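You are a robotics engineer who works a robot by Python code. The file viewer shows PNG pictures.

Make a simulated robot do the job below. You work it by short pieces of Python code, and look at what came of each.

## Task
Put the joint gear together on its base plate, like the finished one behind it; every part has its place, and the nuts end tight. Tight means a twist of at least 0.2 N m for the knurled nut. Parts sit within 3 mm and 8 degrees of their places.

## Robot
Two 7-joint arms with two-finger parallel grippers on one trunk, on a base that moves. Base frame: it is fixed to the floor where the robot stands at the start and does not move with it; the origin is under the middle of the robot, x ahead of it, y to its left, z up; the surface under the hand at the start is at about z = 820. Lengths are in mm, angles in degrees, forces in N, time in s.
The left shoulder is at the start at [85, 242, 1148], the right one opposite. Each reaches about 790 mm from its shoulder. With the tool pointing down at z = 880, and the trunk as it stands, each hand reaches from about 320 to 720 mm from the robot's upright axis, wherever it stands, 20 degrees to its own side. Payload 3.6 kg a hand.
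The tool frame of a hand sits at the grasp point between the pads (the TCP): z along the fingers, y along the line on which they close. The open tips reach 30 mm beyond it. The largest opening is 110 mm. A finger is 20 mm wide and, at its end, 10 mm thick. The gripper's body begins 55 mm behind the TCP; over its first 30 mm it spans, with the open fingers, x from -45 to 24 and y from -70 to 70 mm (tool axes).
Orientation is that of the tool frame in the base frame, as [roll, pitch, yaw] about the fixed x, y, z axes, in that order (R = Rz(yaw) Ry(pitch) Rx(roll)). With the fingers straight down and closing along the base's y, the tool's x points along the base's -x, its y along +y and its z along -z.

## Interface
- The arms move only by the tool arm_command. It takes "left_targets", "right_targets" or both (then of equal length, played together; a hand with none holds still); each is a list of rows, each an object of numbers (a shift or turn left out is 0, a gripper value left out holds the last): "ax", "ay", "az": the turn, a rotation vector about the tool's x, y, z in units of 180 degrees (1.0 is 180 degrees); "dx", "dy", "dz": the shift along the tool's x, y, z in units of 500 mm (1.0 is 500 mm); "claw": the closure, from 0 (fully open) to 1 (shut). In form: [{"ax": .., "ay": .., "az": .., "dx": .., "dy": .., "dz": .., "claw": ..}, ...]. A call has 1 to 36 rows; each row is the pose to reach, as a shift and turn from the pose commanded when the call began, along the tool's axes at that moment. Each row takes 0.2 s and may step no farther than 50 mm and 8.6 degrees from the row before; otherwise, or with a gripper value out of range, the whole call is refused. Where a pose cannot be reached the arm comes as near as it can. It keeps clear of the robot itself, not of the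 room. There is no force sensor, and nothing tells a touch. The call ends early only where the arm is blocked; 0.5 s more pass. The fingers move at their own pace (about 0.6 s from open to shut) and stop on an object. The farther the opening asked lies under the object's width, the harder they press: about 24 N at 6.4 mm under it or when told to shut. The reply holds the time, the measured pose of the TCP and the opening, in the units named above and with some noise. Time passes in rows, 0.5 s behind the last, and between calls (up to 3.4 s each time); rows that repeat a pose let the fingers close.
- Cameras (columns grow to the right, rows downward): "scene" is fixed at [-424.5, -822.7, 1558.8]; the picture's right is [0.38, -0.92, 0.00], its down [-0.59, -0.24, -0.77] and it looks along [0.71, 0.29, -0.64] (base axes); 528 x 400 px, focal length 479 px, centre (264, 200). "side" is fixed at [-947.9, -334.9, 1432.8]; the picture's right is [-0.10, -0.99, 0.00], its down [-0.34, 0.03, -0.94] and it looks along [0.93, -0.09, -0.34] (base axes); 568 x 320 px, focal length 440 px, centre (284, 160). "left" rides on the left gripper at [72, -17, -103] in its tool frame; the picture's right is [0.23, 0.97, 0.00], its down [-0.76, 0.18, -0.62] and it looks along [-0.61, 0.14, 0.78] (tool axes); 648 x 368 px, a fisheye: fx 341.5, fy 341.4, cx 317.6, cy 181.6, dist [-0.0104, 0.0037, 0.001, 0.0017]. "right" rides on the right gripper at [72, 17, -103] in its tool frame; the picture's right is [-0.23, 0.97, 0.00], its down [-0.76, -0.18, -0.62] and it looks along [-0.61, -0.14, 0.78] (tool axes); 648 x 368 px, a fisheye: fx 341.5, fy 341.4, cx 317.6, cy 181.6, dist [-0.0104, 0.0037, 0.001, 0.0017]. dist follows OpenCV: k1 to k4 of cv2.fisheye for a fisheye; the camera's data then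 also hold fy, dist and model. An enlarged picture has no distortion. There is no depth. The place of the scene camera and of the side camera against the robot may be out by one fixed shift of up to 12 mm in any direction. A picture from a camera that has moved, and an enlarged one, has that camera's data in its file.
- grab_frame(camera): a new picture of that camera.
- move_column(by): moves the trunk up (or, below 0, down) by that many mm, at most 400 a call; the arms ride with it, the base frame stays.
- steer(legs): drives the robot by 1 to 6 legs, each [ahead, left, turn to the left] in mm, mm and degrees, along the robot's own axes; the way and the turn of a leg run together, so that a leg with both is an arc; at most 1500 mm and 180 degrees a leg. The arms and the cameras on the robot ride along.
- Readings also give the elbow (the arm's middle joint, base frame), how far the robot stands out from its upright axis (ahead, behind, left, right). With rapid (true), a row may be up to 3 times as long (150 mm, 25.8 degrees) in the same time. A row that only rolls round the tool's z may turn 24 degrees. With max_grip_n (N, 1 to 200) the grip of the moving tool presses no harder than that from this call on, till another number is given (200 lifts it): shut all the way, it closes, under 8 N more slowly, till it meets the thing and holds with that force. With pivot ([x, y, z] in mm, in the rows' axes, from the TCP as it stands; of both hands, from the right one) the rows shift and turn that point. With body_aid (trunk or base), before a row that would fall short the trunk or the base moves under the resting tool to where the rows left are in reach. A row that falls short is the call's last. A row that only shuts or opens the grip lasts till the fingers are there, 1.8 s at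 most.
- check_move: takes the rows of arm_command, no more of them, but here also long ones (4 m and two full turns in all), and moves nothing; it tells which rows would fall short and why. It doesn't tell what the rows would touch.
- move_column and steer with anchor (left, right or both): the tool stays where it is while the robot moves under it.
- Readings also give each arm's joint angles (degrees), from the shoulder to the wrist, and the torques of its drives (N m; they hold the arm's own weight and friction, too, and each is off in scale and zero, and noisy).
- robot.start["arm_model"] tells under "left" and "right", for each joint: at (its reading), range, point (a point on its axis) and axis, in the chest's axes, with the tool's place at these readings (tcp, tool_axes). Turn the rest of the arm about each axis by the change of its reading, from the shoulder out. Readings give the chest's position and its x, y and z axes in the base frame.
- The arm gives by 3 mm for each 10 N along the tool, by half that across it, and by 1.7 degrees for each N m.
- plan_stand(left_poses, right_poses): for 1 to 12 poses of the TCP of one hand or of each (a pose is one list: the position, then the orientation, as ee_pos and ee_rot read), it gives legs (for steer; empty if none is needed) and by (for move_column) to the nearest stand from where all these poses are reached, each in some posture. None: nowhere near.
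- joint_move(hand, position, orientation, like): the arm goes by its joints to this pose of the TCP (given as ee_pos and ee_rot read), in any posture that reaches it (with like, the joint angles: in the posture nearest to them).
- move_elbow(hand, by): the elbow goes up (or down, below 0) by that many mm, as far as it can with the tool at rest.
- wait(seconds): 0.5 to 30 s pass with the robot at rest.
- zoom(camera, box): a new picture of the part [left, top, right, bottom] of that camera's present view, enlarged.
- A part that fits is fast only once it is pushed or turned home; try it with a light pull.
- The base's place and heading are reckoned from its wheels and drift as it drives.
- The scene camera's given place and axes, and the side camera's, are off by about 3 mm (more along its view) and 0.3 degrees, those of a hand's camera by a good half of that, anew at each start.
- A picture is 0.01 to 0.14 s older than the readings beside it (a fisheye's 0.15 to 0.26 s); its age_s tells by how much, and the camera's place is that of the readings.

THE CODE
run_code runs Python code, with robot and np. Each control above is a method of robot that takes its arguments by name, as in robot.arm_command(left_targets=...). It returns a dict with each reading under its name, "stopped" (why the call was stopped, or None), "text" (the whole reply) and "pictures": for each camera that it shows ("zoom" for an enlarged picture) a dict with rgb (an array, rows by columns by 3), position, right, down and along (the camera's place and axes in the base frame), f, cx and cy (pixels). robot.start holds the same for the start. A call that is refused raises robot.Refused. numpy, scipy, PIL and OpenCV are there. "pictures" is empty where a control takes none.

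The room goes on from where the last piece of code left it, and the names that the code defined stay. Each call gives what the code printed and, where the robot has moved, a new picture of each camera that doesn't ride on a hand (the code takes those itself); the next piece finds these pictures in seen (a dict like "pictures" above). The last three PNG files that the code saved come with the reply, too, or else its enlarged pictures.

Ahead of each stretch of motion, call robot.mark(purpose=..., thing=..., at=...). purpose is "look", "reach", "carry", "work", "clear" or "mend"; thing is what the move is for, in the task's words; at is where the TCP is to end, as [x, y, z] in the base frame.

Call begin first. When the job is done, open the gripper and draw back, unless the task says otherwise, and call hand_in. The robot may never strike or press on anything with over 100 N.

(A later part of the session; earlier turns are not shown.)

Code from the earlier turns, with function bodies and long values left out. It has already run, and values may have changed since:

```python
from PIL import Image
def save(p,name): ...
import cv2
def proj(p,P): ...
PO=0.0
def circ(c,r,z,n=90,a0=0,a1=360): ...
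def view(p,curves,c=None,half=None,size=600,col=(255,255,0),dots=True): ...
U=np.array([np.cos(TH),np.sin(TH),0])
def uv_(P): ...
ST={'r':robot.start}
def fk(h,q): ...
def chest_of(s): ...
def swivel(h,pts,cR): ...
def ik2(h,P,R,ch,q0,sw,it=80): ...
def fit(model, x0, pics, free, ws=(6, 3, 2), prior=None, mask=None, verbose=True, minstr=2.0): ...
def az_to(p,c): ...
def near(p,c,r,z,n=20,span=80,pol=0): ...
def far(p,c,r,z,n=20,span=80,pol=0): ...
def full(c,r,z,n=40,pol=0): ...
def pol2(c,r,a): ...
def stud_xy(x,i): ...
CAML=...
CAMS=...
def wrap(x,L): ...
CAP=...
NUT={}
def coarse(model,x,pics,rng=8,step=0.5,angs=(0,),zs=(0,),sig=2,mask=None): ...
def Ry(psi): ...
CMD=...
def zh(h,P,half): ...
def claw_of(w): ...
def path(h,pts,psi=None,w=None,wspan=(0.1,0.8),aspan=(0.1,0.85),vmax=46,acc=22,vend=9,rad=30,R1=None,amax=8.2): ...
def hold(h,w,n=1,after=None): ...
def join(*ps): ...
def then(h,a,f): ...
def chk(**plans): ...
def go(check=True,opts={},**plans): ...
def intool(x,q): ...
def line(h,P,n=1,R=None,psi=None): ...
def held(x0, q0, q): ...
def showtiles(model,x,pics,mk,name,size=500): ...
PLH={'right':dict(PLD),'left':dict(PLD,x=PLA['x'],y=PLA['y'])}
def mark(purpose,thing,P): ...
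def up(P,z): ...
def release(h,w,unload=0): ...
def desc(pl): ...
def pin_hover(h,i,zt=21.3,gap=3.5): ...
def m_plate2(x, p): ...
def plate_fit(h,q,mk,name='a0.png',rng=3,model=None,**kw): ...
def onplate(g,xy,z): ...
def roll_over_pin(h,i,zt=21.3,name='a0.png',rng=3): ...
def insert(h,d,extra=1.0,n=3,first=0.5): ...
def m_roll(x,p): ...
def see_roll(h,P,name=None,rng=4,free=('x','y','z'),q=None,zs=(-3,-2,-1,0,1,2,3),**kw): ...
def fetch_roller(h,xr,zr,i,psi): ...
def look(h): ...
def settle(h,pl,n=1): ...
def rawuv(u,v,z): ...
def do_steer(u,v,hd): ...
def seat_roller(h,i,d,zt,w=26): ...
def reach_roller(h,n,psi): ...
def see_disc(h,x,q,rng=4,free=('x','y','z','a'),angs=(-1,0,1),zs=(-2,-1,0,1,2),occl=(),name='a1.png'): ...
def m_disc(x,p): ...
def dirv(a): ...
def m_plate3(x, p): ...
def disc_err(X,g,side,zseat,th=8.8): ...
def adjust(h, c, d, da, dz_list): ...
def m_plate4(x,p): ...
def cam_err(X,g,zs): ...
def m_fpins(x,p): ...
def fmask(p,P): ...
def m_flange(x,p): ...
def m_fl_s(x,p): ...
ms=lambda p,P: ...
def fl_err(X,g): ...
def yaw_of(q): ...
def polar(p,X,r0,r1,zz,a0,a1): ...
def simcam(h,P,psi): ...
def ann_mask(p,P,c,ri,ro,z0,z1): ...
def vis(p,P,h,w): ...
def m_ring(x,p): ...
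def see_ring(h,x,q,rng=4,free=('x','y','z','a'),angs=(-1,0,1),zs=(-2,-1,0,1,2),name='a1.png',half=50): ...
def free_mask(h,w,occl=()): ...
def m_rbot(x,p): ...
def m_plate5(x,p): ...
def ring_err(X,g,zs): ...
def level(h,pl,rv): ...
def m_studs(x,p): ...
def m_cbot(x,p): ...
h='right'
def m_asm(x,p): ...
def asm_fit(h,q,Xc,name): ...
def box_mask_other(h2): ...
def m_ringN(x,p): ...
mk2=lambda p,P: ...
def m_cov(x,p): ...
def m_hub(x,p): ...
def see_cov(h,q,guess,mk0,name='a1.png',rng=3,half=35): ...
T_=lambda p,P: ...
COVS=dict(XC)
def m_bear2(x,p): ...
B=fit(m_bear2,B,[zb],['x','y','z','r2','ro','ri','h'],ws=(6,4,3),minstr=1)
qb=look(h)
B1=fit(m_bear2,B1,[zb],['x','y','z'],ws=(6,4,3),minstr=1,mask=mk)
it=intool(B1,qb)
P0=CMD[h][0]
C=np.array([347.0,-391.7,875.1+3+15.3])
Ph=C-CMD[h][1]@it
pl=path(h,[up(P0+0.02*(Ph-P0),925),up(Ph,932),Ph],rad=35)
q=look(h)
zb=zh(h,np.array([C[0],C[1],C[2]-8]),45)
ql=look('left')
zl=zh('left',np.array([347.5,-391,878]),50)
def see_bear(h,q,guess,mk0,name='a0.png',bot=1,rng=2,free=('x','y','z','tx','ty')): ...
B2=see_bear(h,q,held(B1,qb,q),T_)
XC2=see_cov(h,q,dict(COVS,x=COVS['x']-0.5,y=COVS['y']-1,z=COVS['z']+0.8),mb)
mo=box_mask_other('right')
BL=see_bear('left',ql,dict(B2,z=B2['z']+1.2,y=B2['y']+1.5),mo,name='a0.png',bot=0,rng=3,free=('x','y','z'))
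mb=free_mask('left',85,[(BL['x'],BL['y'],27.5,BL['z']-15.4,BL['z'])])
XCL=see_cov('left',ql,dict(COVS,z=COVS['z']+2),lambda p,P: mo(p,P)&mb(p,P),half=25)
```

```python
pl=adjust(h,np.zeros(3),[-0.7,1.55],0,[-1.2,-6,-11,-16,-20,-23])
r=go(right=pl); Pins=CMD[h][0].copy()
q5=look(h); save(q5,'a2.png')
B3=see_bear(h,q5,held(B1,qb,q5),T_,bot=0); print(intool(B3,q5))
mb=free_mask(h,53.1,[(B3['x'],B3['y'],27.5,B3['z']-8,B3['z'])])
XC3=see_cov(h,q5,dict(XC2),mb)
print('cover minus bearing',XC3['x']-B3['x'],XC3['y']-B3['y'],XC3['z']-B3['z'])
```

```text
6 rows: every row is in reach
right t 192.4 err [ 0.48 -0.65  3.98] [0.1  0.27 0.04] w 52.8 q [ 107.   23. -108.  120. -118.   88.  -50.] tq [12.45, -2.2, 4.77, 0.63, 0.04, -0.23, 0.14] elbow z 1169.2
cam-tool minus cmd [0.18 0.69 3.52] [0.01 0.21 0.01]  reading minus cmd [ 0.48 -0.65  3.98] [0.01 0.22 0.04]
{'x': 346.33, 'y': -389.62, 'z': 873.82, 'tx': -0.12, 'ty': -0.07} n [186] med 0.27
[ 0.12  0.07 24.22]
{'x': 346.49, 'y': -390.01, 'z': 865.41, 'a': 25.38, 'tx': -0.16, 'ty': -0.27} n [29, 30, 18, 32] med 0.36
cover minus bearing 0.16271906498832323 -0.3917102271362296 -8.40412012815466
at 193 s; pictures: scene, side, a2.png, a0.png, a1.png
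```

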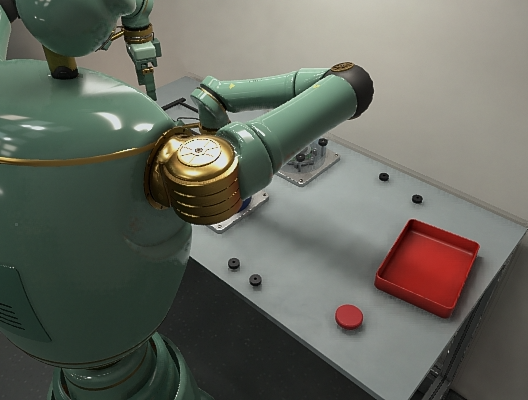

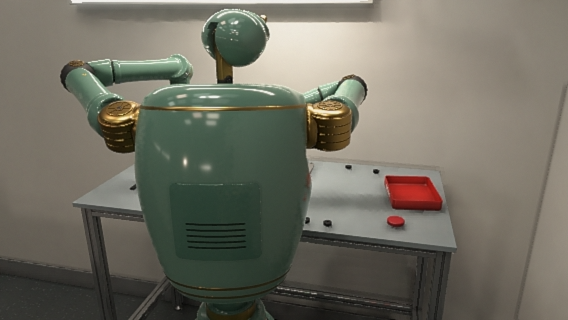

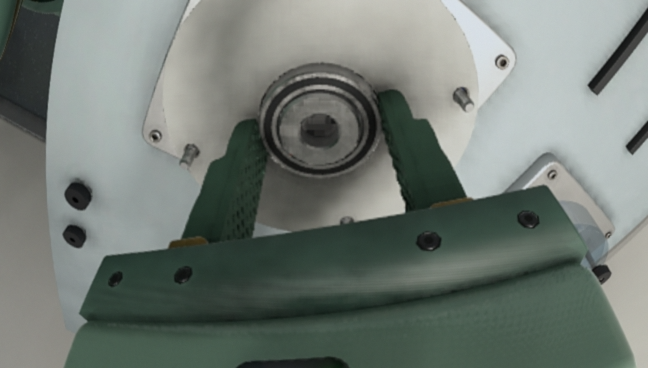

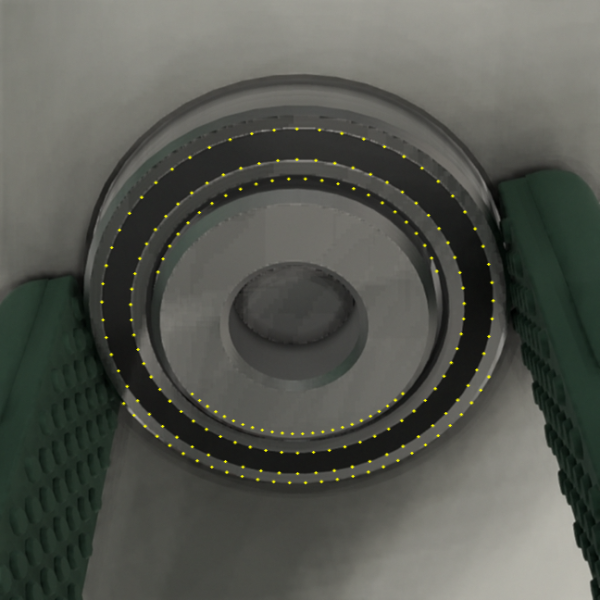

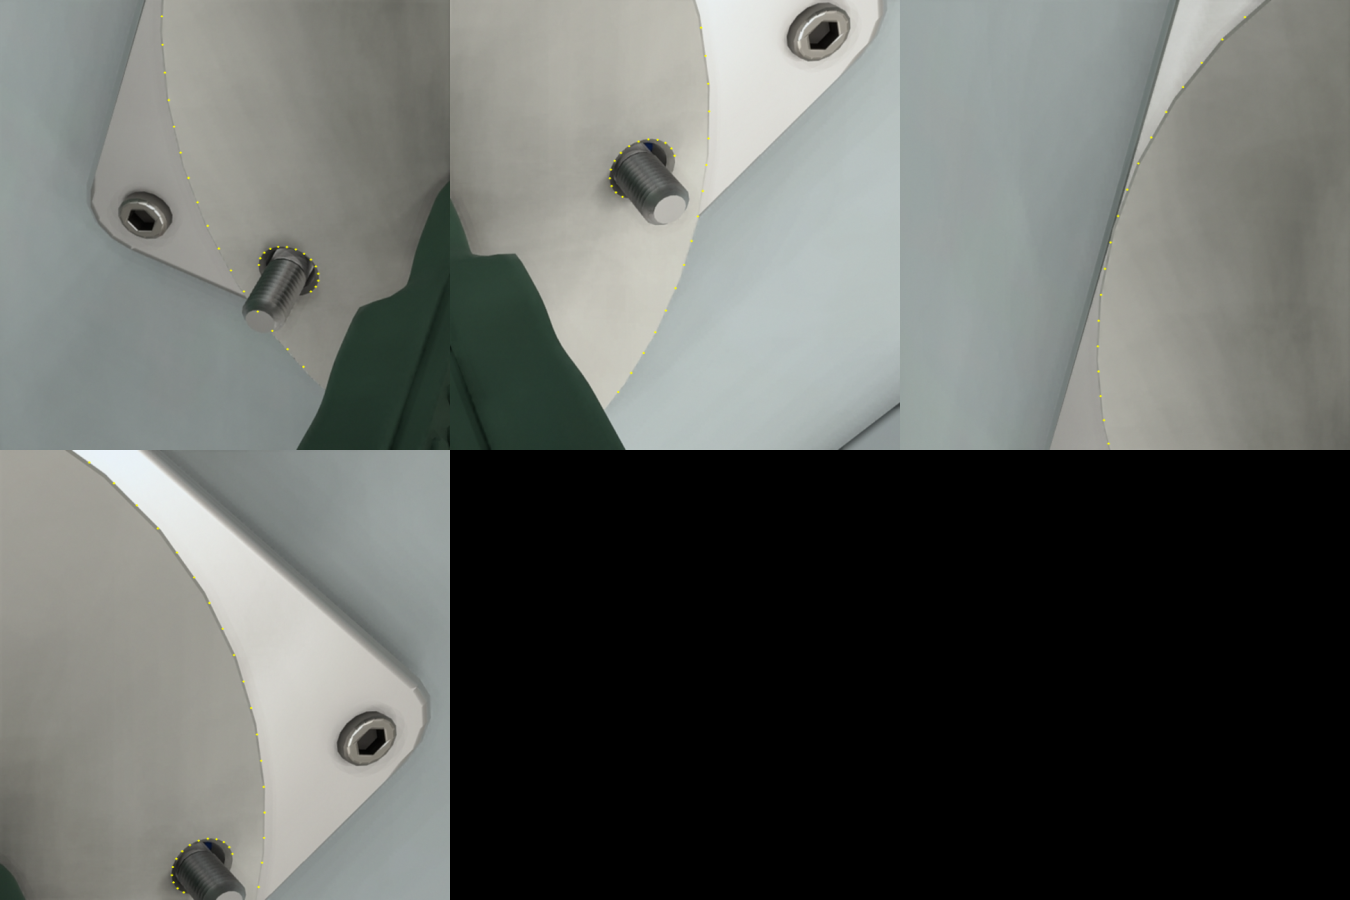

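```python
mark('work','bearing',Pins)
r=go(right=line(h,Pins-[0,0,6.5],3))
q6=look(h); save(q6,'a2.png')
B4=see_bear(h,q6,held(B1,qb,q6),T_,bot=0); print(intool(B4,q6))
mb=free_mask(h,53.1,[(B4['x'],B4['y'],27.5,B4['z']-8,B4['z'])])
XC4=see_cov(h,q6,dict(XC3),mb,name=None)
print('cover minus bearing',XC4['x']-B4['x'],XC4['y']-B4['y'],XC4['z']-B4['z'])
ql=look('left'); zl=zh('left',np.array([347.5,-391,872]),42); save(zl,'a1.png')
```

```text
3 rows: every row is in reach
right t 193.7 err [1.28 0.55 9.38] [0.05 0.13 0.34] w 53.1 q [ 107.   23. -108.  120. -118.   87.  -50.] tq [10.09, -1.65, 1.96, 0.24, -0.42, -0.68, 0.33] elbow z 1167.8
cam-tool minus cmd [ 1.28 -0.65  7.75] [-0.06  0.03  0.24]  reading minus cmd [1.28 0.55 9.28] [0.09 0.04 0.34]
{'x': 347.58, 'y': -391.09, 'z': 873.28, 'tx': -0.23, 'ty': -0.06} n [186] med 0.29
[-0.02  0.1  22.48]
{'x': 347.75, 'y': -391.65, 'z': 864.68, 'a': 25.43, 'tx': -0.26, 'ty': -0.11} n [31, 30, 30, 18, 32, 18] med 0.38
cover minus bearing 0.16664399759639537 -0.5549666821094092 -8.60056410503887
cam-tool minus cmd [-1.55  0.91 -0.48] [ 0.11  0.1  -0.16]  reading minus cmd [-0.76  1.58 -2.  ] [ 0.14  0.15 -0.2 ]
at 194 s; pictures: scene, side, a2.png, a0.png, a1.png
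```

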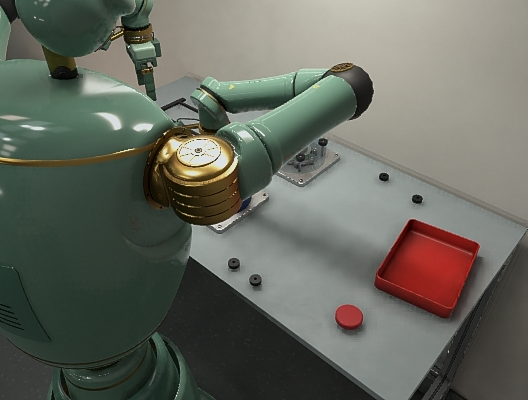

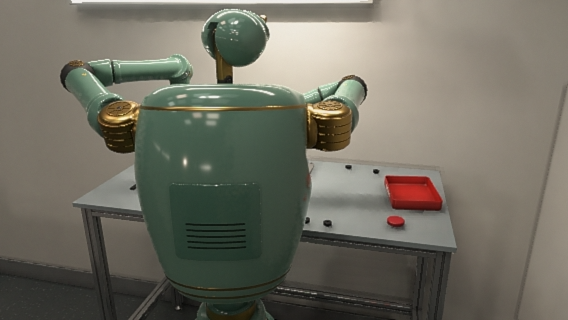

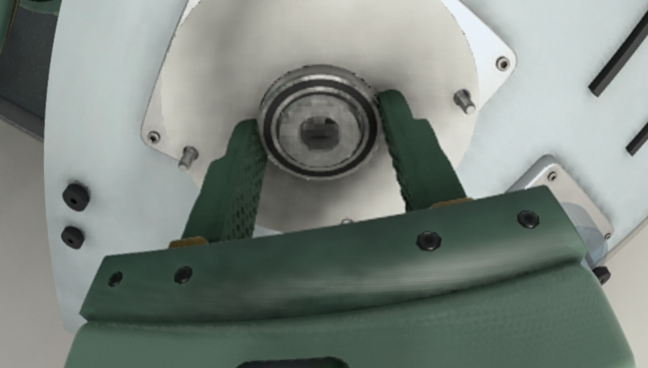

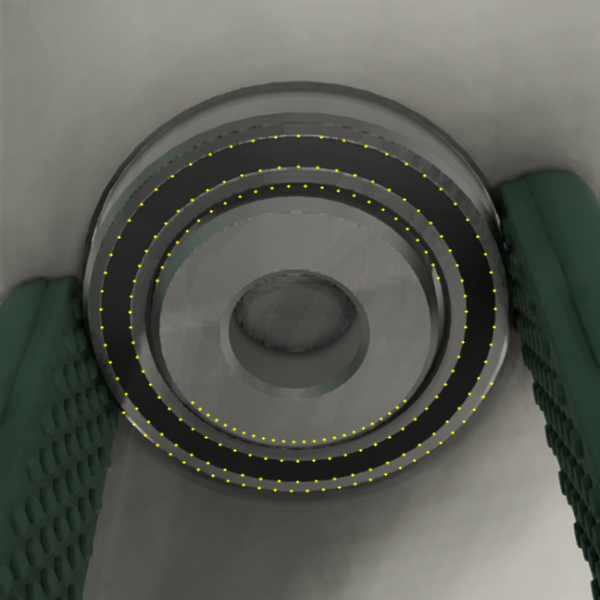

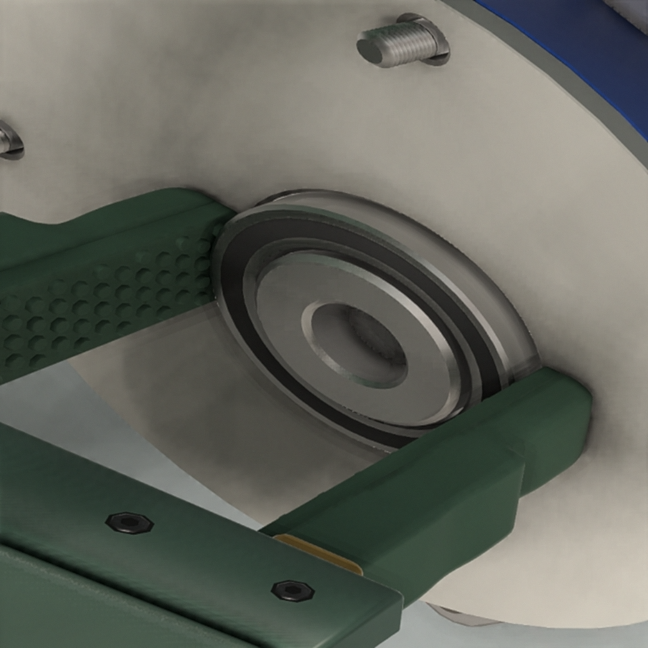

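```python
def m_bh(x,p):
    c=(x['x'],x['y']);z=x['z']; hc=(x['x']+x['hx'],x['y']+x['hy']); zt=z+x['dh']; cc=(x['x']+x['cx'],x['y']+x['cy'])
    L=[full(c,x['r1'],z,70),full(c,x['r2'],z,70),near(p,hc,17.83-1.15,zt,30,100),near(p,hc,8.21,zt-1.0,16,70),far(p,hc,9.21,zt,20,110),near(p,cc,27.3+0.8,z-x['dc'],40,70)]
    return wrap(x,L)
res={}
zr=zh('right',np.array([B4['x'],B4['y'],B4['z']]),33); zl=zh('left',np.array([347.0,-390.5,874]),33)
for hh_,zz,mk in (('right',zr,free_mask('right',53.1)),('left',zl,mo)):
    if hh_=='left': mk=box_mask_other('right')
    x=dict(x=B4['x'],y=B4['y'],z=B4['z'],r1=B['r1'],r2=B['r2'],hx=0,hy=0,cx=0,cy=0,dh=2.6,dc=8.3)
    x=coarse(m_bh,x,[zz],3,0.25,sig=3,mask=mk)
    x=fit(m_bh,x,[zz],['x','y','z','dh','dc'],ws=(10,6,4,3),minstr=1,mask=mk,prior={'z':(B4['z'],0.5)})
    res[hh_]=x; showtiles(m_bh,x,[zz],mk,'a0.png' if hh_=='right' else 'a1.png',900)
```

```text
{'x': 347.55, 'y': -391.13, 'z': 873.17, 'dh': 2.02, 'dc': 7.01} n [238] med 0.26
{'x': 346.65, 'y': -389.4, 'z': 874.74, 'dh': 2.34, 'dc': 7.61} n [182] med 0.23
at 194 s; pictures: a0.png, a1.png
```

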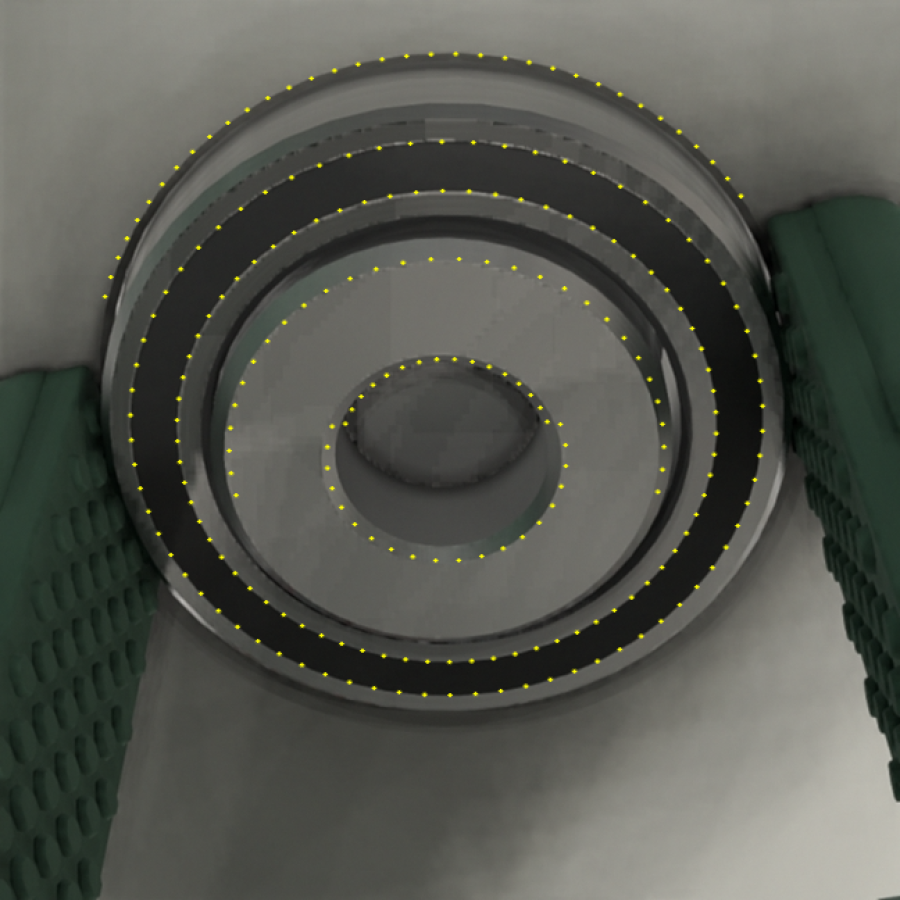

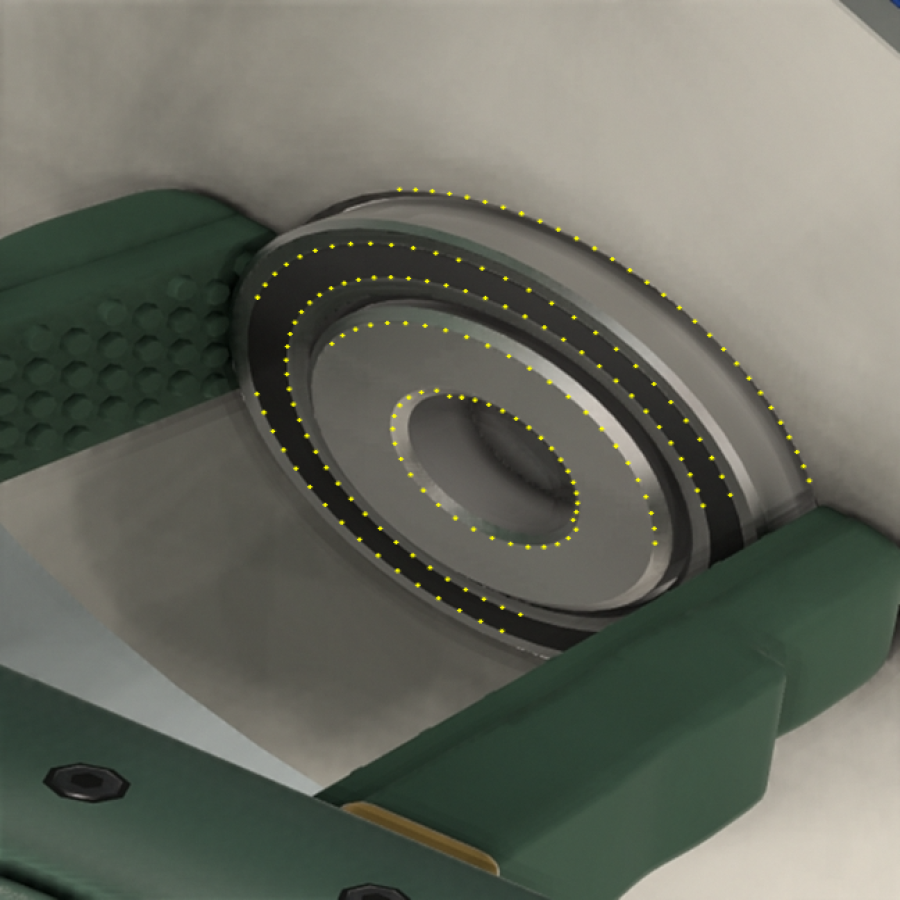

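```python
r=go(right=line(h,Pins+[0,0,3.2],3))
q7=look(h); ql=look('left')
def bh_both(Bx,names=('a0.png','a1.png')):
    out={}
    for hh_,nm in zip(('right','left'),names):
        mk=free_mask('right',ST['r']['right_gripper_width']) if hh_=='right' else box_mask_other('right')
        c=np.array([Bx['x'],Bx['y'],Bx['z']])+(0 if hh_=='right' else np.array([0,1,1.5]))
        zz=zh(hh_,c,33)
        x=dict(x=c[0],y=c[1],z=c[2],r1=B['r1'],r2=B['r2'],hx=0,hy=0,cx=0,cy=0,dh=2.0,dc=7.8)
        def m_b(x,p): return wrap(x,[full((x['x'],x['y']),x['r1'],x['z'],70),full((x['x'],x['y']),x['r2'],x['z'],70)])
        x=coarse(m_b,x,[zz],3,0.25,sig=3,mask=mk); x=fit(m_b,x,[zz],['x','y','z'],ws=(8,4),minstr=1,mask=mk,verbose=False,prior={'z':(c[2],0.5)})
        x=fit(m_bh,x,[zz],['x','y','z','dh','dc'],ws=(14,8,4,3),minstr=1,mask=mk,prior={'z':(c[2],0.5)})
        out[hh_]=x; showtiles(m_bh,x,[zz],mk,nm,800)
    return out
B5=held(B4,q6,q7); print(B5['z']); o=bh_both(B5); print(intool(o['right'],q7))
save(zh('left',np.array([347.5,-391,862]),85),'a2.png')
```

```text
3 rows: every row is in reach
right t 195.1 err [1.48 1.25 1.48] [0.19 0.31 0.04] w 52.8 q [ 107.   23. -108.  120. -118.   88.  -50.] tq [14.97, -0.68, 6.4, 0.4, -0.25, -0.25, 0.16] elbow z 1167.5
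cam-tool minus cmd [ 2.14 -0.14  0.79] [0.04 0.14 0.05]  reading minus cmd [1.48 1.25 1.58] [0.19 0.31 0.04]
cam-tool minus cmd [0.3  1.06 0.91] [ 0.01  0.08 -0.3 ]  reading minus cmd [ 0.34 -0.42 -1.6 ] [ 0.14  0.15 -0.2 ]
876.0271293543182
{'x': 348.37, 'y': -390.58, 'z': 875.87, 'dh': -0.95, 'dc': 9.95} n [230] med 0.26
{'x': 347.68, 'y': -388.51, 'z': 879.88, 'dh': -0.37, 'dc': 10.21} n [180] med 0.31
[-0.05  0.06 22.64]
at 196 s; pictures: scene, side, a0.png, a1.png, a2.png
```

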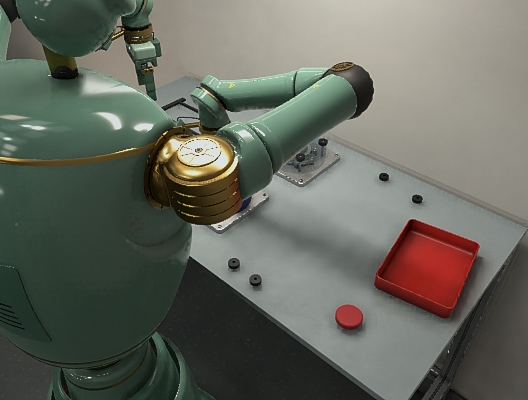

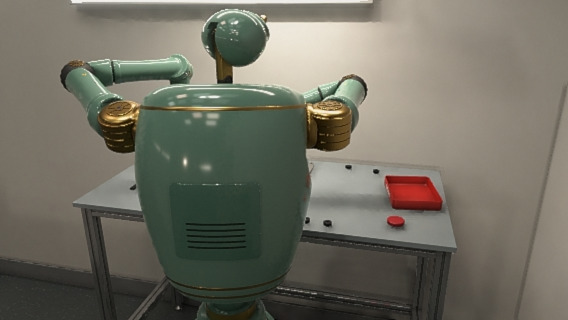

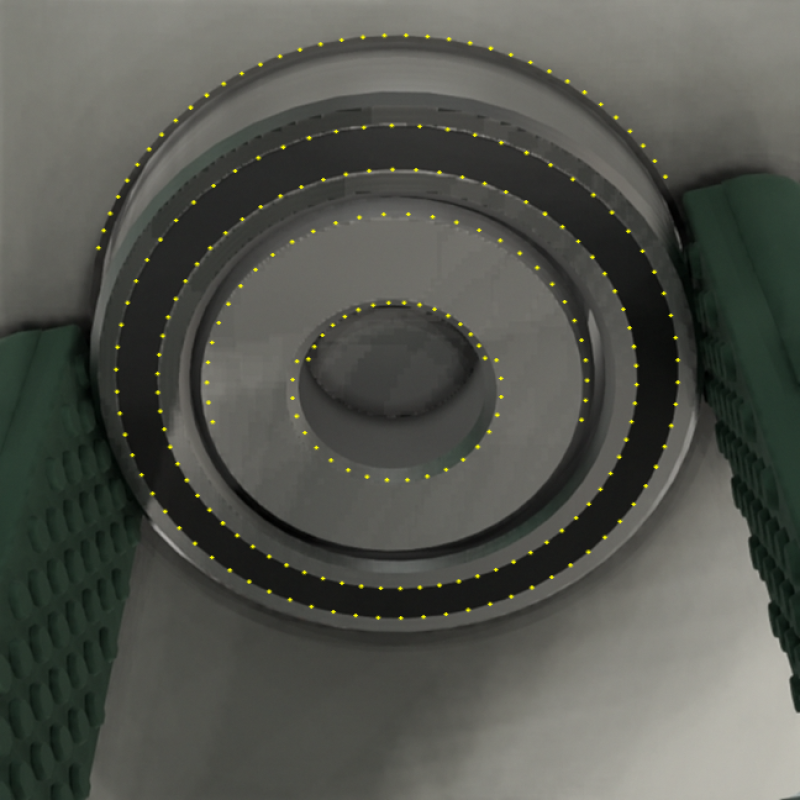

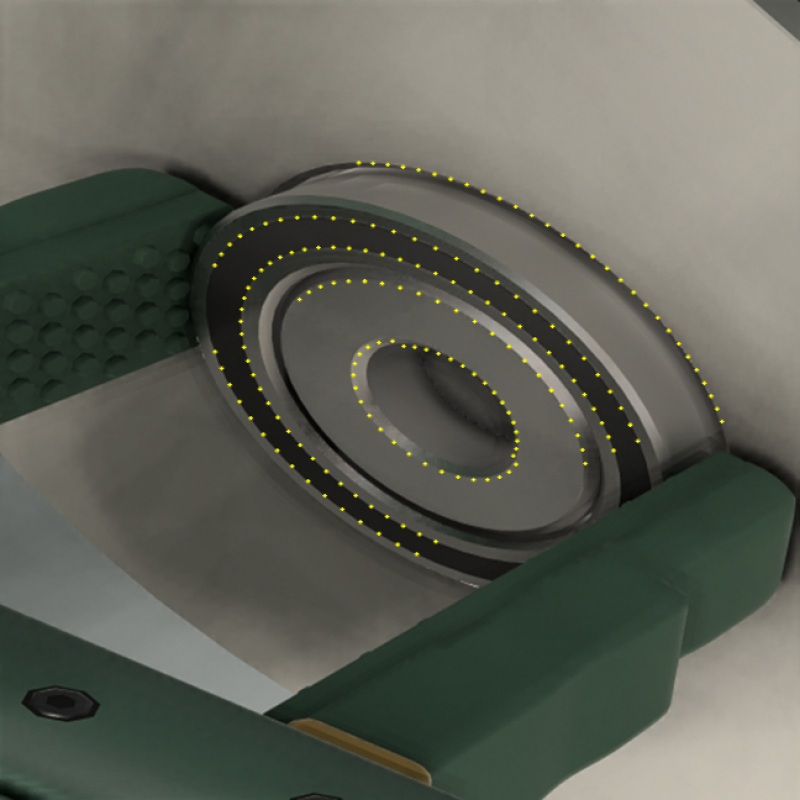

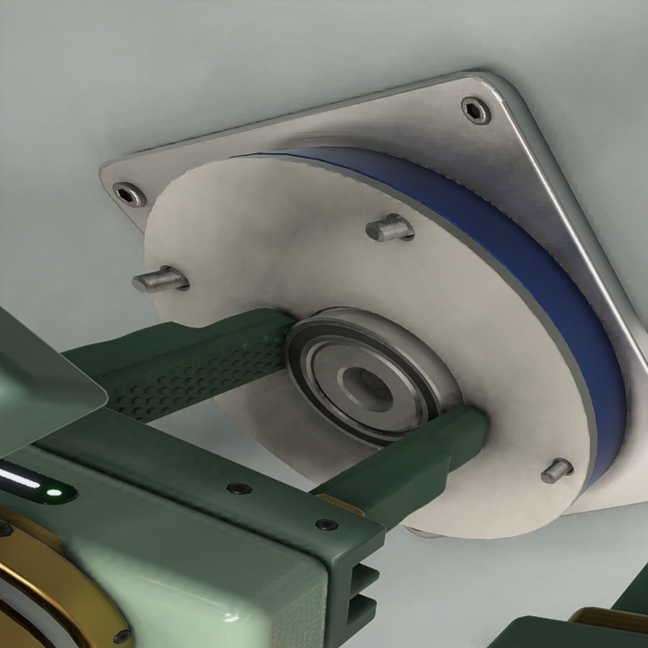

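```python
off=np.array([5.2,-1.5,-0.6])
for k_,v in list(NUT.items())+[('cams',CAMS),('caml',CAML),('cap',CAP)]:
    print(k_,uv_(np.array([v['x'],v['y'],0])+off), v['z'])
print([ (i,stud_xy(PLH['right'],i).round(1),uv_(np.r_[stud_xy(PLH['right'],i),0]).round()) for i in range(4)])
ch=chest_of(ST['r']); qn=ST['r']['right_joint angles']; sw0=swivel('right',fk('right',qn)[2],ch[1]); print(sw0)
for k_,v in list(NUT.items())+[('cap',CAP)]:
    P=np.array([v['x'],v['y'],v['z']+22])+off
    for sw in (50,65,80):
        qq_,e,el=ik2('right',P,Ry(-30),ch,qn,sw); print(k_,sw,np.round(qq_),round(e,1),el.round())
for i in range(4):
    P=np.r_[stud_xy(PLH['right'],i),905]; qq_,e,el=ik2('right',P,Ry(-30),ch,qn,sw0); print('stud',i,np.round(qq_),round(e,1),el.round())
```

```text
n1 [ 331.57 -425.01] 832.0763337599841
n2 [ 328.6  -487.82] 832.1102767509553
n3 [ 788.49 -497.93] 832.1689451045967
n4 [ 765.67 -601.92] 832.1849240485745
cams [ 781.83 -426.36] 827.8780994334501
caml [ 347.02 -553.82] 827.6726671284389
cap [ 375.87 -675.41] 838.0585663202471
[(0, array([ 405.4, -364.6]), array([ 505., -207.])), (1, array([ 317.5, -333.3]), array([ 411., -207.])), (2, array([ 286.2, -421.3]), array([ 411., -300.])), (3, array([ 374.1, -452.6]), array([ 505., -300.]))]
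76.33318430284787
n1 50 [ 125.   34. -147.  144. -147.   66.  -26.] 187.7 [ 273. -727. 1237.]
n1 65 [ 113.   46. -141.  144. -151.   81.  -42.] 167.5 [ 243. -776. 1174.]
n1 80 [  96.   55. -124.  144. -156.   97.  -57.] 157.1 [ 206. -803. 1114.]
n2 50 [ 170.   57. -147.  144. -113.   54.  -59.] 451.9 [  97. -803. 1308.]
n2 65 [ 170.   77. -147.  144. -119.   74.  -76.] 422.3 [  59. -846. 1219.]
n2 80 [  43.   86.  -75.  144. -163.  100.  -86.] 205.4 [  37. -853. 1109.]
n3 50 [ 104.   29. -133.   43.  -78.   78. -154.] 0.0 [ 305. -704. 1144.]
n3 65 [  99.   32. -116.   43.  -95.   85. -153.] 0.0 [ 298. -714. 1127.]
n3 80 [  93.   34.  -99.   43. -112.   92. -155.] 0.0 [ 292. -719. 1107.]
n4 50 [ 108.   43. -136.   51.  -78.   75. -160.] 0.0 [ 259. -763. 1157.]
n4 65 [ 101.   46. -117.   51.  -96.   83. -159.] 0.0 [ 248. -773. 1135.]
n4 80 [  92.   48.  -97.   51. -113.   91. -161.] 0.0 [ 240. -777. 1110.]
cap 50 [ 170.   86. -147.  144.  -93.   65. -130.] 515.2 [  41. -854. 1173.]
cap 65 [  78.  121. -102.  141. -128.   73. -134.] 0.0 [-121. -809. 1194.]
cap 80 [ 102.  126. -115.  141. -136.   90. -145.] 0.0 [-150. -793. 1131.]
stud 0 [ 107.   17. -106.  105. -114.   89.  -75.] 0.0 [ 335. -635. 1170.]
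stud 1 [ 107.   12. -106.  119. -117.   88.  -55.] 0.0 [ 341. -611. 1175.]
stud 2 [ 109.   29. -110.  136. -122.   88.  -56.] 0.0 [ 306. -698. 1178.]
stud 3 [ 109.   34. -109.  120. -117.   88.  -77.] 0.0 [ 293. -719. 1175.]
at 196 s; pictures: none, as the robot has not moved
```

```python
mark('work','bearing',Pins)
a=line(h,Pins-[0,0,1.5],2); r=go(right=a)
mark('clear','bearing',Pins+[0,0,1])
r=go(right=release(h,62,unload=1.5))
q8=look(h); ql=look('left')
o=bh_both(dict(x=347.5,y=-391.1,z=873.0))
```

```text
2 rows: every row is in reach
right t 196.2 err [1.28 0.45 2.68] [-0.    0.   -0.16] w 52.8 q [ 107.   23. -108.  120. -118.   88.  -49.] tq [13.43, -2.22, 5.46, 0.9, -0.09, -0.5, 0.06] elbow z 1167.3
2 rows: every row is in reach
right t 197.5 err [0.88 0.35 1.08] [-0.    0.   -0.16] w 61.9 q [ 107.   23. -108.  120. -118.   87.  -49.] tq [12.28, -0.73, 4.14, 0.93, 0.0, -0.04, 0.13] elbow z 1167.3
cam-tool minus cmd [0.88 0.16 1.91] [-0.   -0.07 -0.06]  reading minus cmd [0.88 0.35 1.08] [-0.    0.   -0.16]
cam-tool minus cmd [0.28 1.24 0.71] [-0.01  0.09 -0.3 ]  reading minus cmd [ 0.34 -0.32 -1.8 ] [ 0.14  0.15 -0.2 ]
{'x': 347.5, 'y': -390.09, 'z': 873.96, 'dh': 2.08, 'dc': 7.51} n [240] med 0.29
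{'x': 347.6, 'y': -388.94, 'z': 876.96, 'dh': 2.29, 'dc': 7.7} n [193] med 0.35
at 198 s; pictures: scene, side, a0.png, a1.png
```

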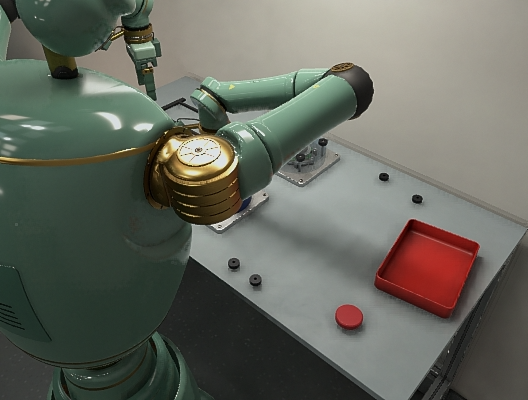

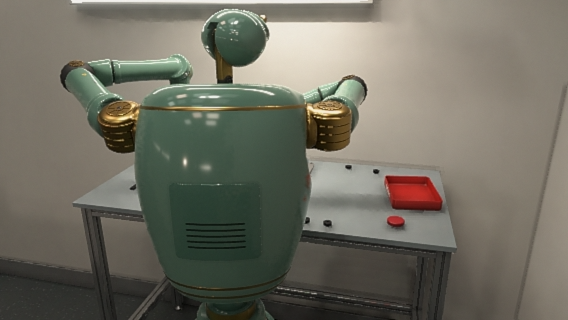

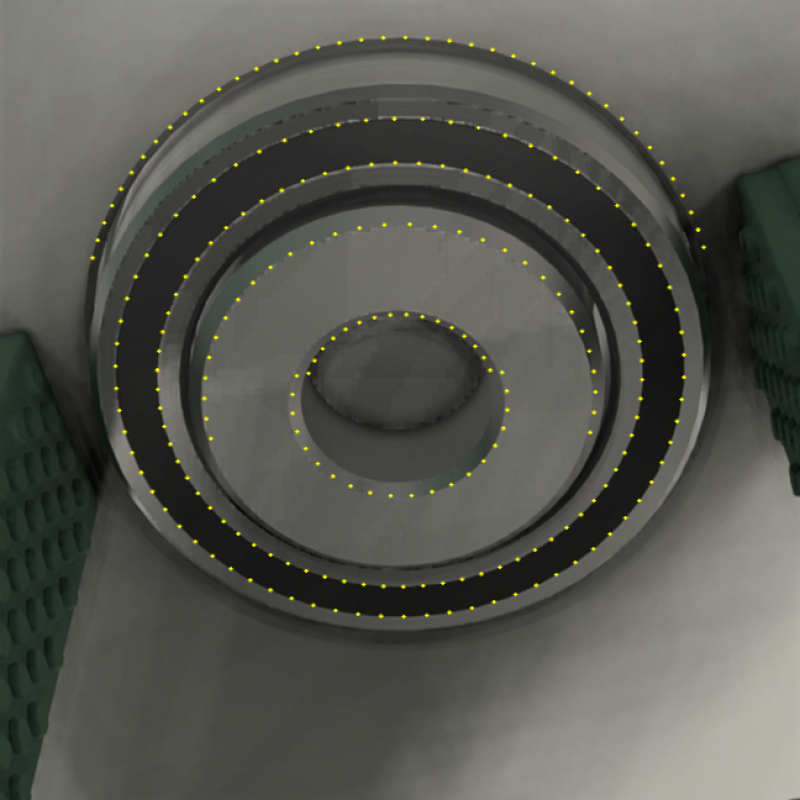

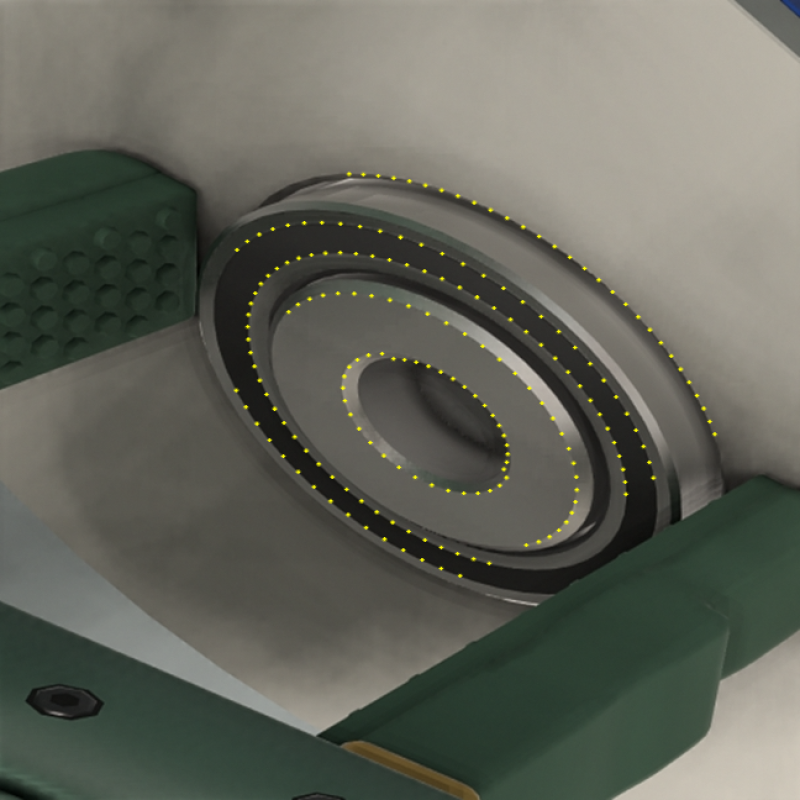

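```python
def npos(k_): v=NUT[k_]; return np.array([v['x'],v['y'],v['z']])+off
N0=npos('n3'); P0=CMD[h][0]; Ph=up(N0,N0[2]+30+10)-np.r_[U[:2]*1.5,0]
pl=path(h,[up(P0+0.02*(Ph-P0),930),up(Ph+0.12*(P0-Ph),918),Ph],psi=-17,w=42,wspan=(0.15,0.8),aspan=(0.15,0.7),rad=35)
desc(pl)
if chk(right=then(h,pl,lambda:line(h,up(N0,N0[2]+22),2))):
    mark('reach','knurled nut',up(N0,N0[2]+22))
    r=go(check=False,right=pl)
    q=look(h); save(q,'a0.png'); zn=zh(h,N0,30); save(zn,'a1.png')
```

```text
[[462, -254, 915], [491, -276, 929], [526, -302, 927], [561, -328, 926], [596, -354, 924], [631, -381, 923], [666, -407, 921], [701, -433, 920], [736, -459, 916], [763, -480, 899], [779, -492, 882], [787, -498, 872]]
14 rows: every row is in reach
right t 201.5 err [0.72 1.67 0.13] [-0.22  0.54 -0.1 ] w 42.2 q [ 102.   33. -117.   44.  -96.   87. -166.] tq [18.89, -1.59, 3.56, -1.76, -0.1, -0.04, 0.19] elbow z 1137.8
cam-tool minus cmd [ 0.32 -0.12 -0.07] [-0.23  0.27 -0.28]  reading minus cmd [0.72 1.67 0.03] [-0.28  0.46 -0.1 ]
at 202 s; pictures: scene, side, a0.png, a1.png
```

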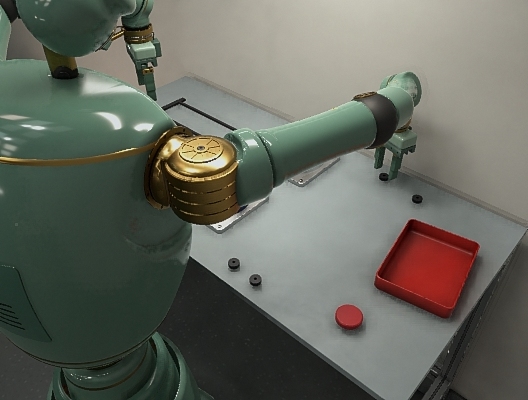

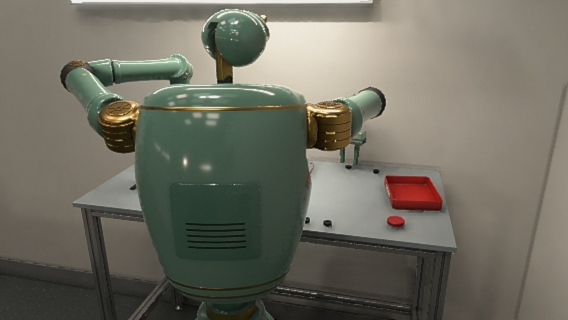

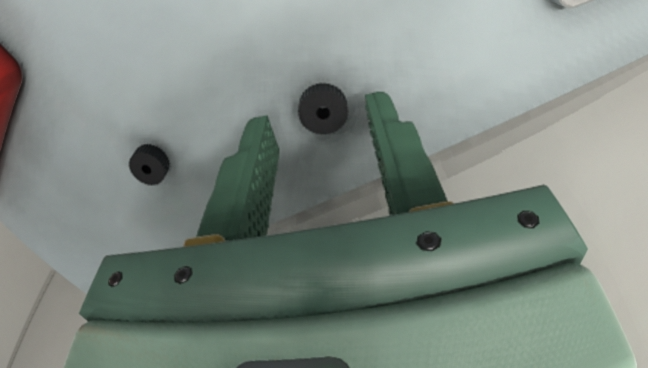

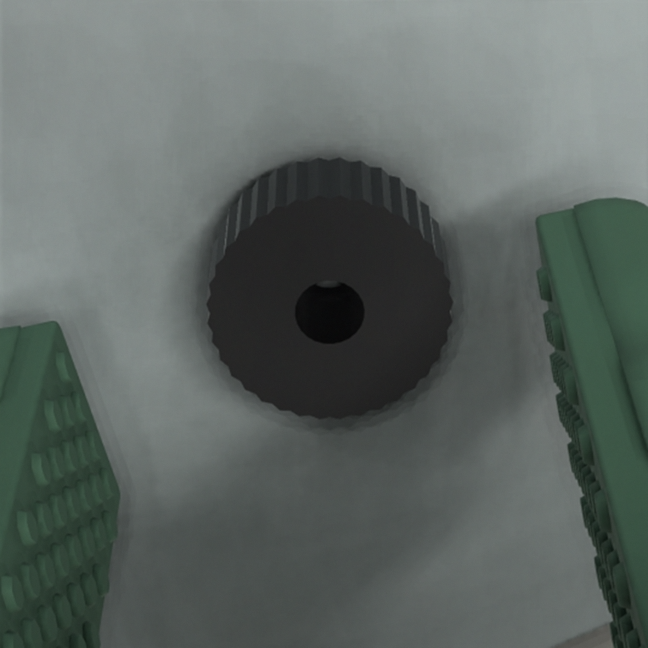

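```python
def m_nut2(x,p):
    c=(x['x'],x['y']);z=x['z']; L=[far(p,c,x['r'],z,60,88),near(p,c,x['r'],z-x['h'],50,70),full(c,x['rh'],z,30)]
    return wrap(x,L)
zn=zh(h,N0-[0,0,2],17)
Nn=dict(NUT['n3'],x=N0[0],y=N0[1],z=N0[2],r=11.75,h=9.0,rh=3.2)
Nn=coarse(m_nut2,Nn,[zn],4,0.25,zs=(-2,-1,0,1,2),sig=5)
Nn=fit(m_nut2,Nn,[zn],['x','y','z'],ws=(16,12),minstr=0.5)
Nn=fit(m_nut2,Nn,[zn],['x','y','z','h','rh'],ws=(12,10),minstr=0.5); print(intool(Nn,q))
im=view(zn,[m_nut2(Nn,zn)[0]],size=800); im=(255*(im/255.)**0.6).astype('uint8'); Image.fromarray(im).save('a0.png')
def unroll(p,x,z,r0,r1,nr=60,na=1440):
    a=np.radians(np.arange(na)*360/na); rr=np.linspace(r0,r1,nr); A,R_=np.meshgrid(a,rr)
    P=np.c_[(x['x']+R_*np.cos(A)).ravel(),(x['y']+R_*np.sin(A)).ravel(),np.full(A.size,z)]; uv=(proj(p,P)-PO).astype(np.float32).reshape(nr,na,2)
    return cv2.remap(p['rgb'].astype(np.float32),uv[...,0],uv[...,1],cv2.INTER_LINEAR)
ur=unroll(zn,Nn,Nn['z'],10.8,12.8); Image.fromarray((255*(ur/255.)**0.6).astype('uint8')).save('a1.png')
az=az_to(zn,(Nn['x'],Nn['y'])); a=np.arange(1440)/4; sel=np.abs((a-az)%360-180)<80; s=ur[20:40].mean((0,2)); s=s-np.convolve(np.r_[s[-60:],s,s[:60]],np.ones(80)/80,'same')[60:-60]
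for n_ in range(28,46): c_=(s[sel]*np.exp(-1j*np.radians(a[sel])*n_)).mean(); print(n_,round(abs(c_),2),end='; ')
```

```text
{'x': 574.26, 'y': -733.19, 'z': 831.88} n [140] med 1.65
{'x': 574.4, 'y': -733.34, 'z': 831.49, 'h': 9.12, 'rh': 3.34} n [140] med 1.08
[-0.33  1.52 39.99]
28 0.25; 29 0.27; 30 0.07; 31 0.09; 32 0.47; 33 0.82; 34 0.8; 35 1.48; 36 2.08; 37 1.56; 38 0.67; 39 0.81; 40 0.53; 41 0.12; 42 0.18; 43 0.24; 44 0.26; 45 0.08;
at 202 s; pictures: a0.png, a1.png
```

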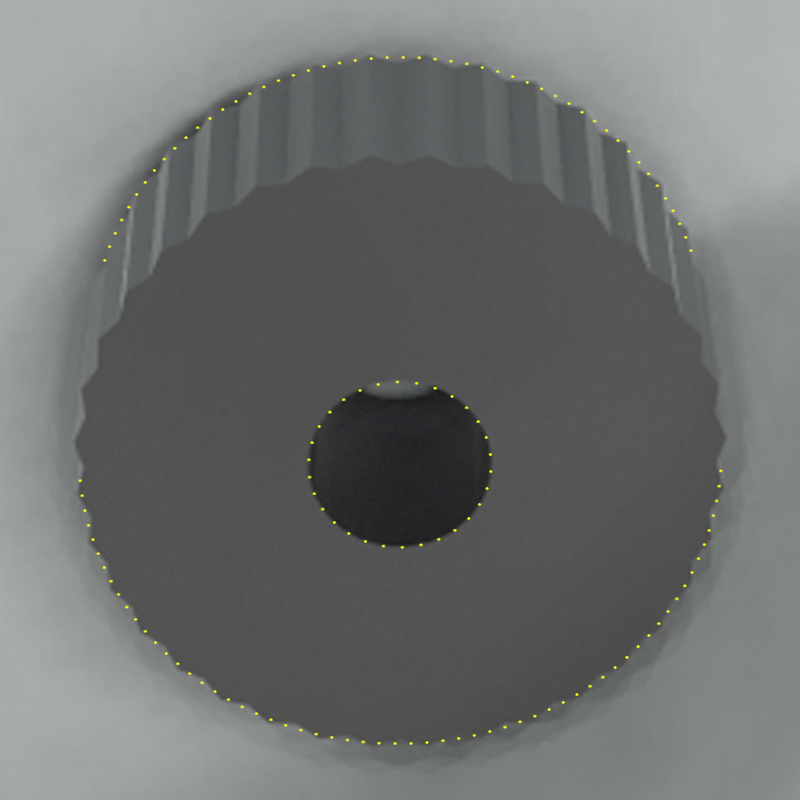

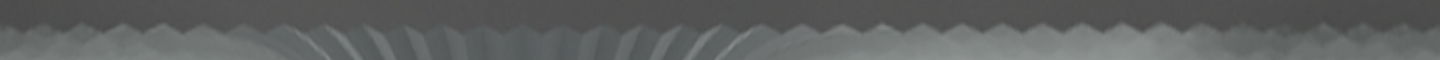

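```python
def knurl(p,c,x,z,a0,span):
    k0=np.round((a0-x['a0'])/5); ks=k0+np.arange(-int(span/5),int(span/5)); P=[];P2=[]
    for k_ in ks:
        ra,rb=(x['r']+x['dr'],x['r']-x['dr']) if k_%2==0 else (x['r']-x['dr'],x['r']+x['dr'])
        A=np.r_[pol2(c,ra,x['a']+5*k_),z]; B_=np.r_[pol2(c,rb,x['a']+5*k_+5),z]
        for t in (0.3,0.7): P.append(A+t*(B_-A)); P2.append(A+(t+0.05)*(B_-A))
    return np.array(P),np.array(P2),np.zeros(len(P))
def m_nut3(x,p):
    c=(x['x'],x['y']);z=x['z']; az=x['az']
    return wrap(x,[knurl(p,c,x,z,az+180,90),knurl(p,c,x,z,az,50),knurl(p,c,x,z-x['h'],az,55),full(c,x['rh'],z,40)])
def see_nut(h,q,guess,mk0=None,rng=2,zs=(-1.5,0,1.5),free=('x','y','z','a'),name='a0.png',half=17,prior=None):
    m1=free_mask(h,ST['r'][h+'_gripper_width']); mk=m1 if mk0 is None else (lambda p,P: m1(p,P)&mk0(p,P))
    x=dict(NUTD,x=guess['x'],y=guess['y'],z=guess['z'],tx=0,ty=0); zn=zh(h,np.array([x['x'],x['y'],x['z']-2]),half+max(0,rng-2))
    x=coarse(m_nut2,x,[zn],rng,0.25,zs=zs,sig=5,mask=mk); x=fit(m_nut2,x,[zn],['x','y','z'],ws=(16,12),minstr=0.5,mask=mk,verbose=False,prior=prior)
    x['az']=az_to(zn,(x['x'],x['y'])); ur=unroll(zn,x,x['z'],x['r']-0.25,x['r']+0.25,10); a=np.arange(1440)/4
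    sel=(np.abs((a-x['az'])%360-180)<85)&mk(zn,circ((x['x'],x['y']),x['r'],x['z'],1440,0,359.75)); s=ur.mean((0,2)); s=s-np.convolve(np.r_[s[-60:],s,s[:60]],np.ones(40)/40,'same')[60:-60]
    c_=(-s[sel]*np.exp(1j*np.radians(a[sel])*36)).mean(); x['a']=x['a0']=np.degrees(np.angle(c_))/36
    x=fit(m_nut3,x,[zn],list(free),ws=(6,4),minstr=0.5,mask=mk,prior=prior)
    if name:
        P=m_nut3(x,zn)[0]; im=view(zn,[P[mk(zn,P)]],c=np.array([x['x'],x['y'],x['z']-2]),half=half,size=600); Image.fromarray((255*(im/255.)**0.65).astype('uint8')).save(name)
    x['rel']=(x['a']-np.degrees(np.arctan2(q['tR'][1,0],q['tR'][0,0])))%10
    print('nut in tool',intool(x,q),'tooth phase base',round(x['a']%10,2),'tool',round(x['rel'],2)); return x
NUTD=dict(r=11.78,dr=0.22,h=9.1,rh=3.32)
Nn=see_nut(h,q,Nn,free=('x','y','z','a','dr','h','rh'))
NUTD.update({k_:Nn[k_] for k_ in('dr','h','rh')})
it=intool(Nn,q); P=CMD[h][0]+CMD[h][1]@(it-[0,0,21.4])
a=line(h,P,3); a['claws']=[claw_of(34)]*3
r=go(right=join(a,hold(h,0,1,a)))
qn=look(h); N1=see_nut(h,qn,Nn,name='a1.png')
```

```text
{'x': 574.42, 'y': -733.37, 'z': 831.37, 'a': -4.42, 'dr': 0.17, 'h': 8.95, 'rh': 3.35} n [196] med 0.12
nut in tool [-0.37  1.51 40.11] tooth phase base 5.58 tool 2.56
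4 rows: every row is in reach
right t 203.5 err [ 1.32  0.68 -0.66] [ 0.14  0.02 -0.2 ] w 22.7 q [  99.   32. -116.   42.  -95.   85. -166.] tq [19.47, -1.08, 3.38, -1.27, -0.08, -0.12, 0.21] elbow z 1123.6
cam-tool minus cmd [0.75 0.36 0.67] [ 0.01 -0.16 -0.23]  reading minus cmd [ 1.32  0.68 -0.66] [ 0.14  0.02 -0.2 ]
{'x': 575.0, 'y': -732.5, 'z': 833.12, 'a': 5.22} n [161] med 0.12
nut in tool [ 0.2   0.12 20.41] tooth phase base 5.22 tool 2.14
at 204 s; pictures: scene, side, a0.png, a1.png
```

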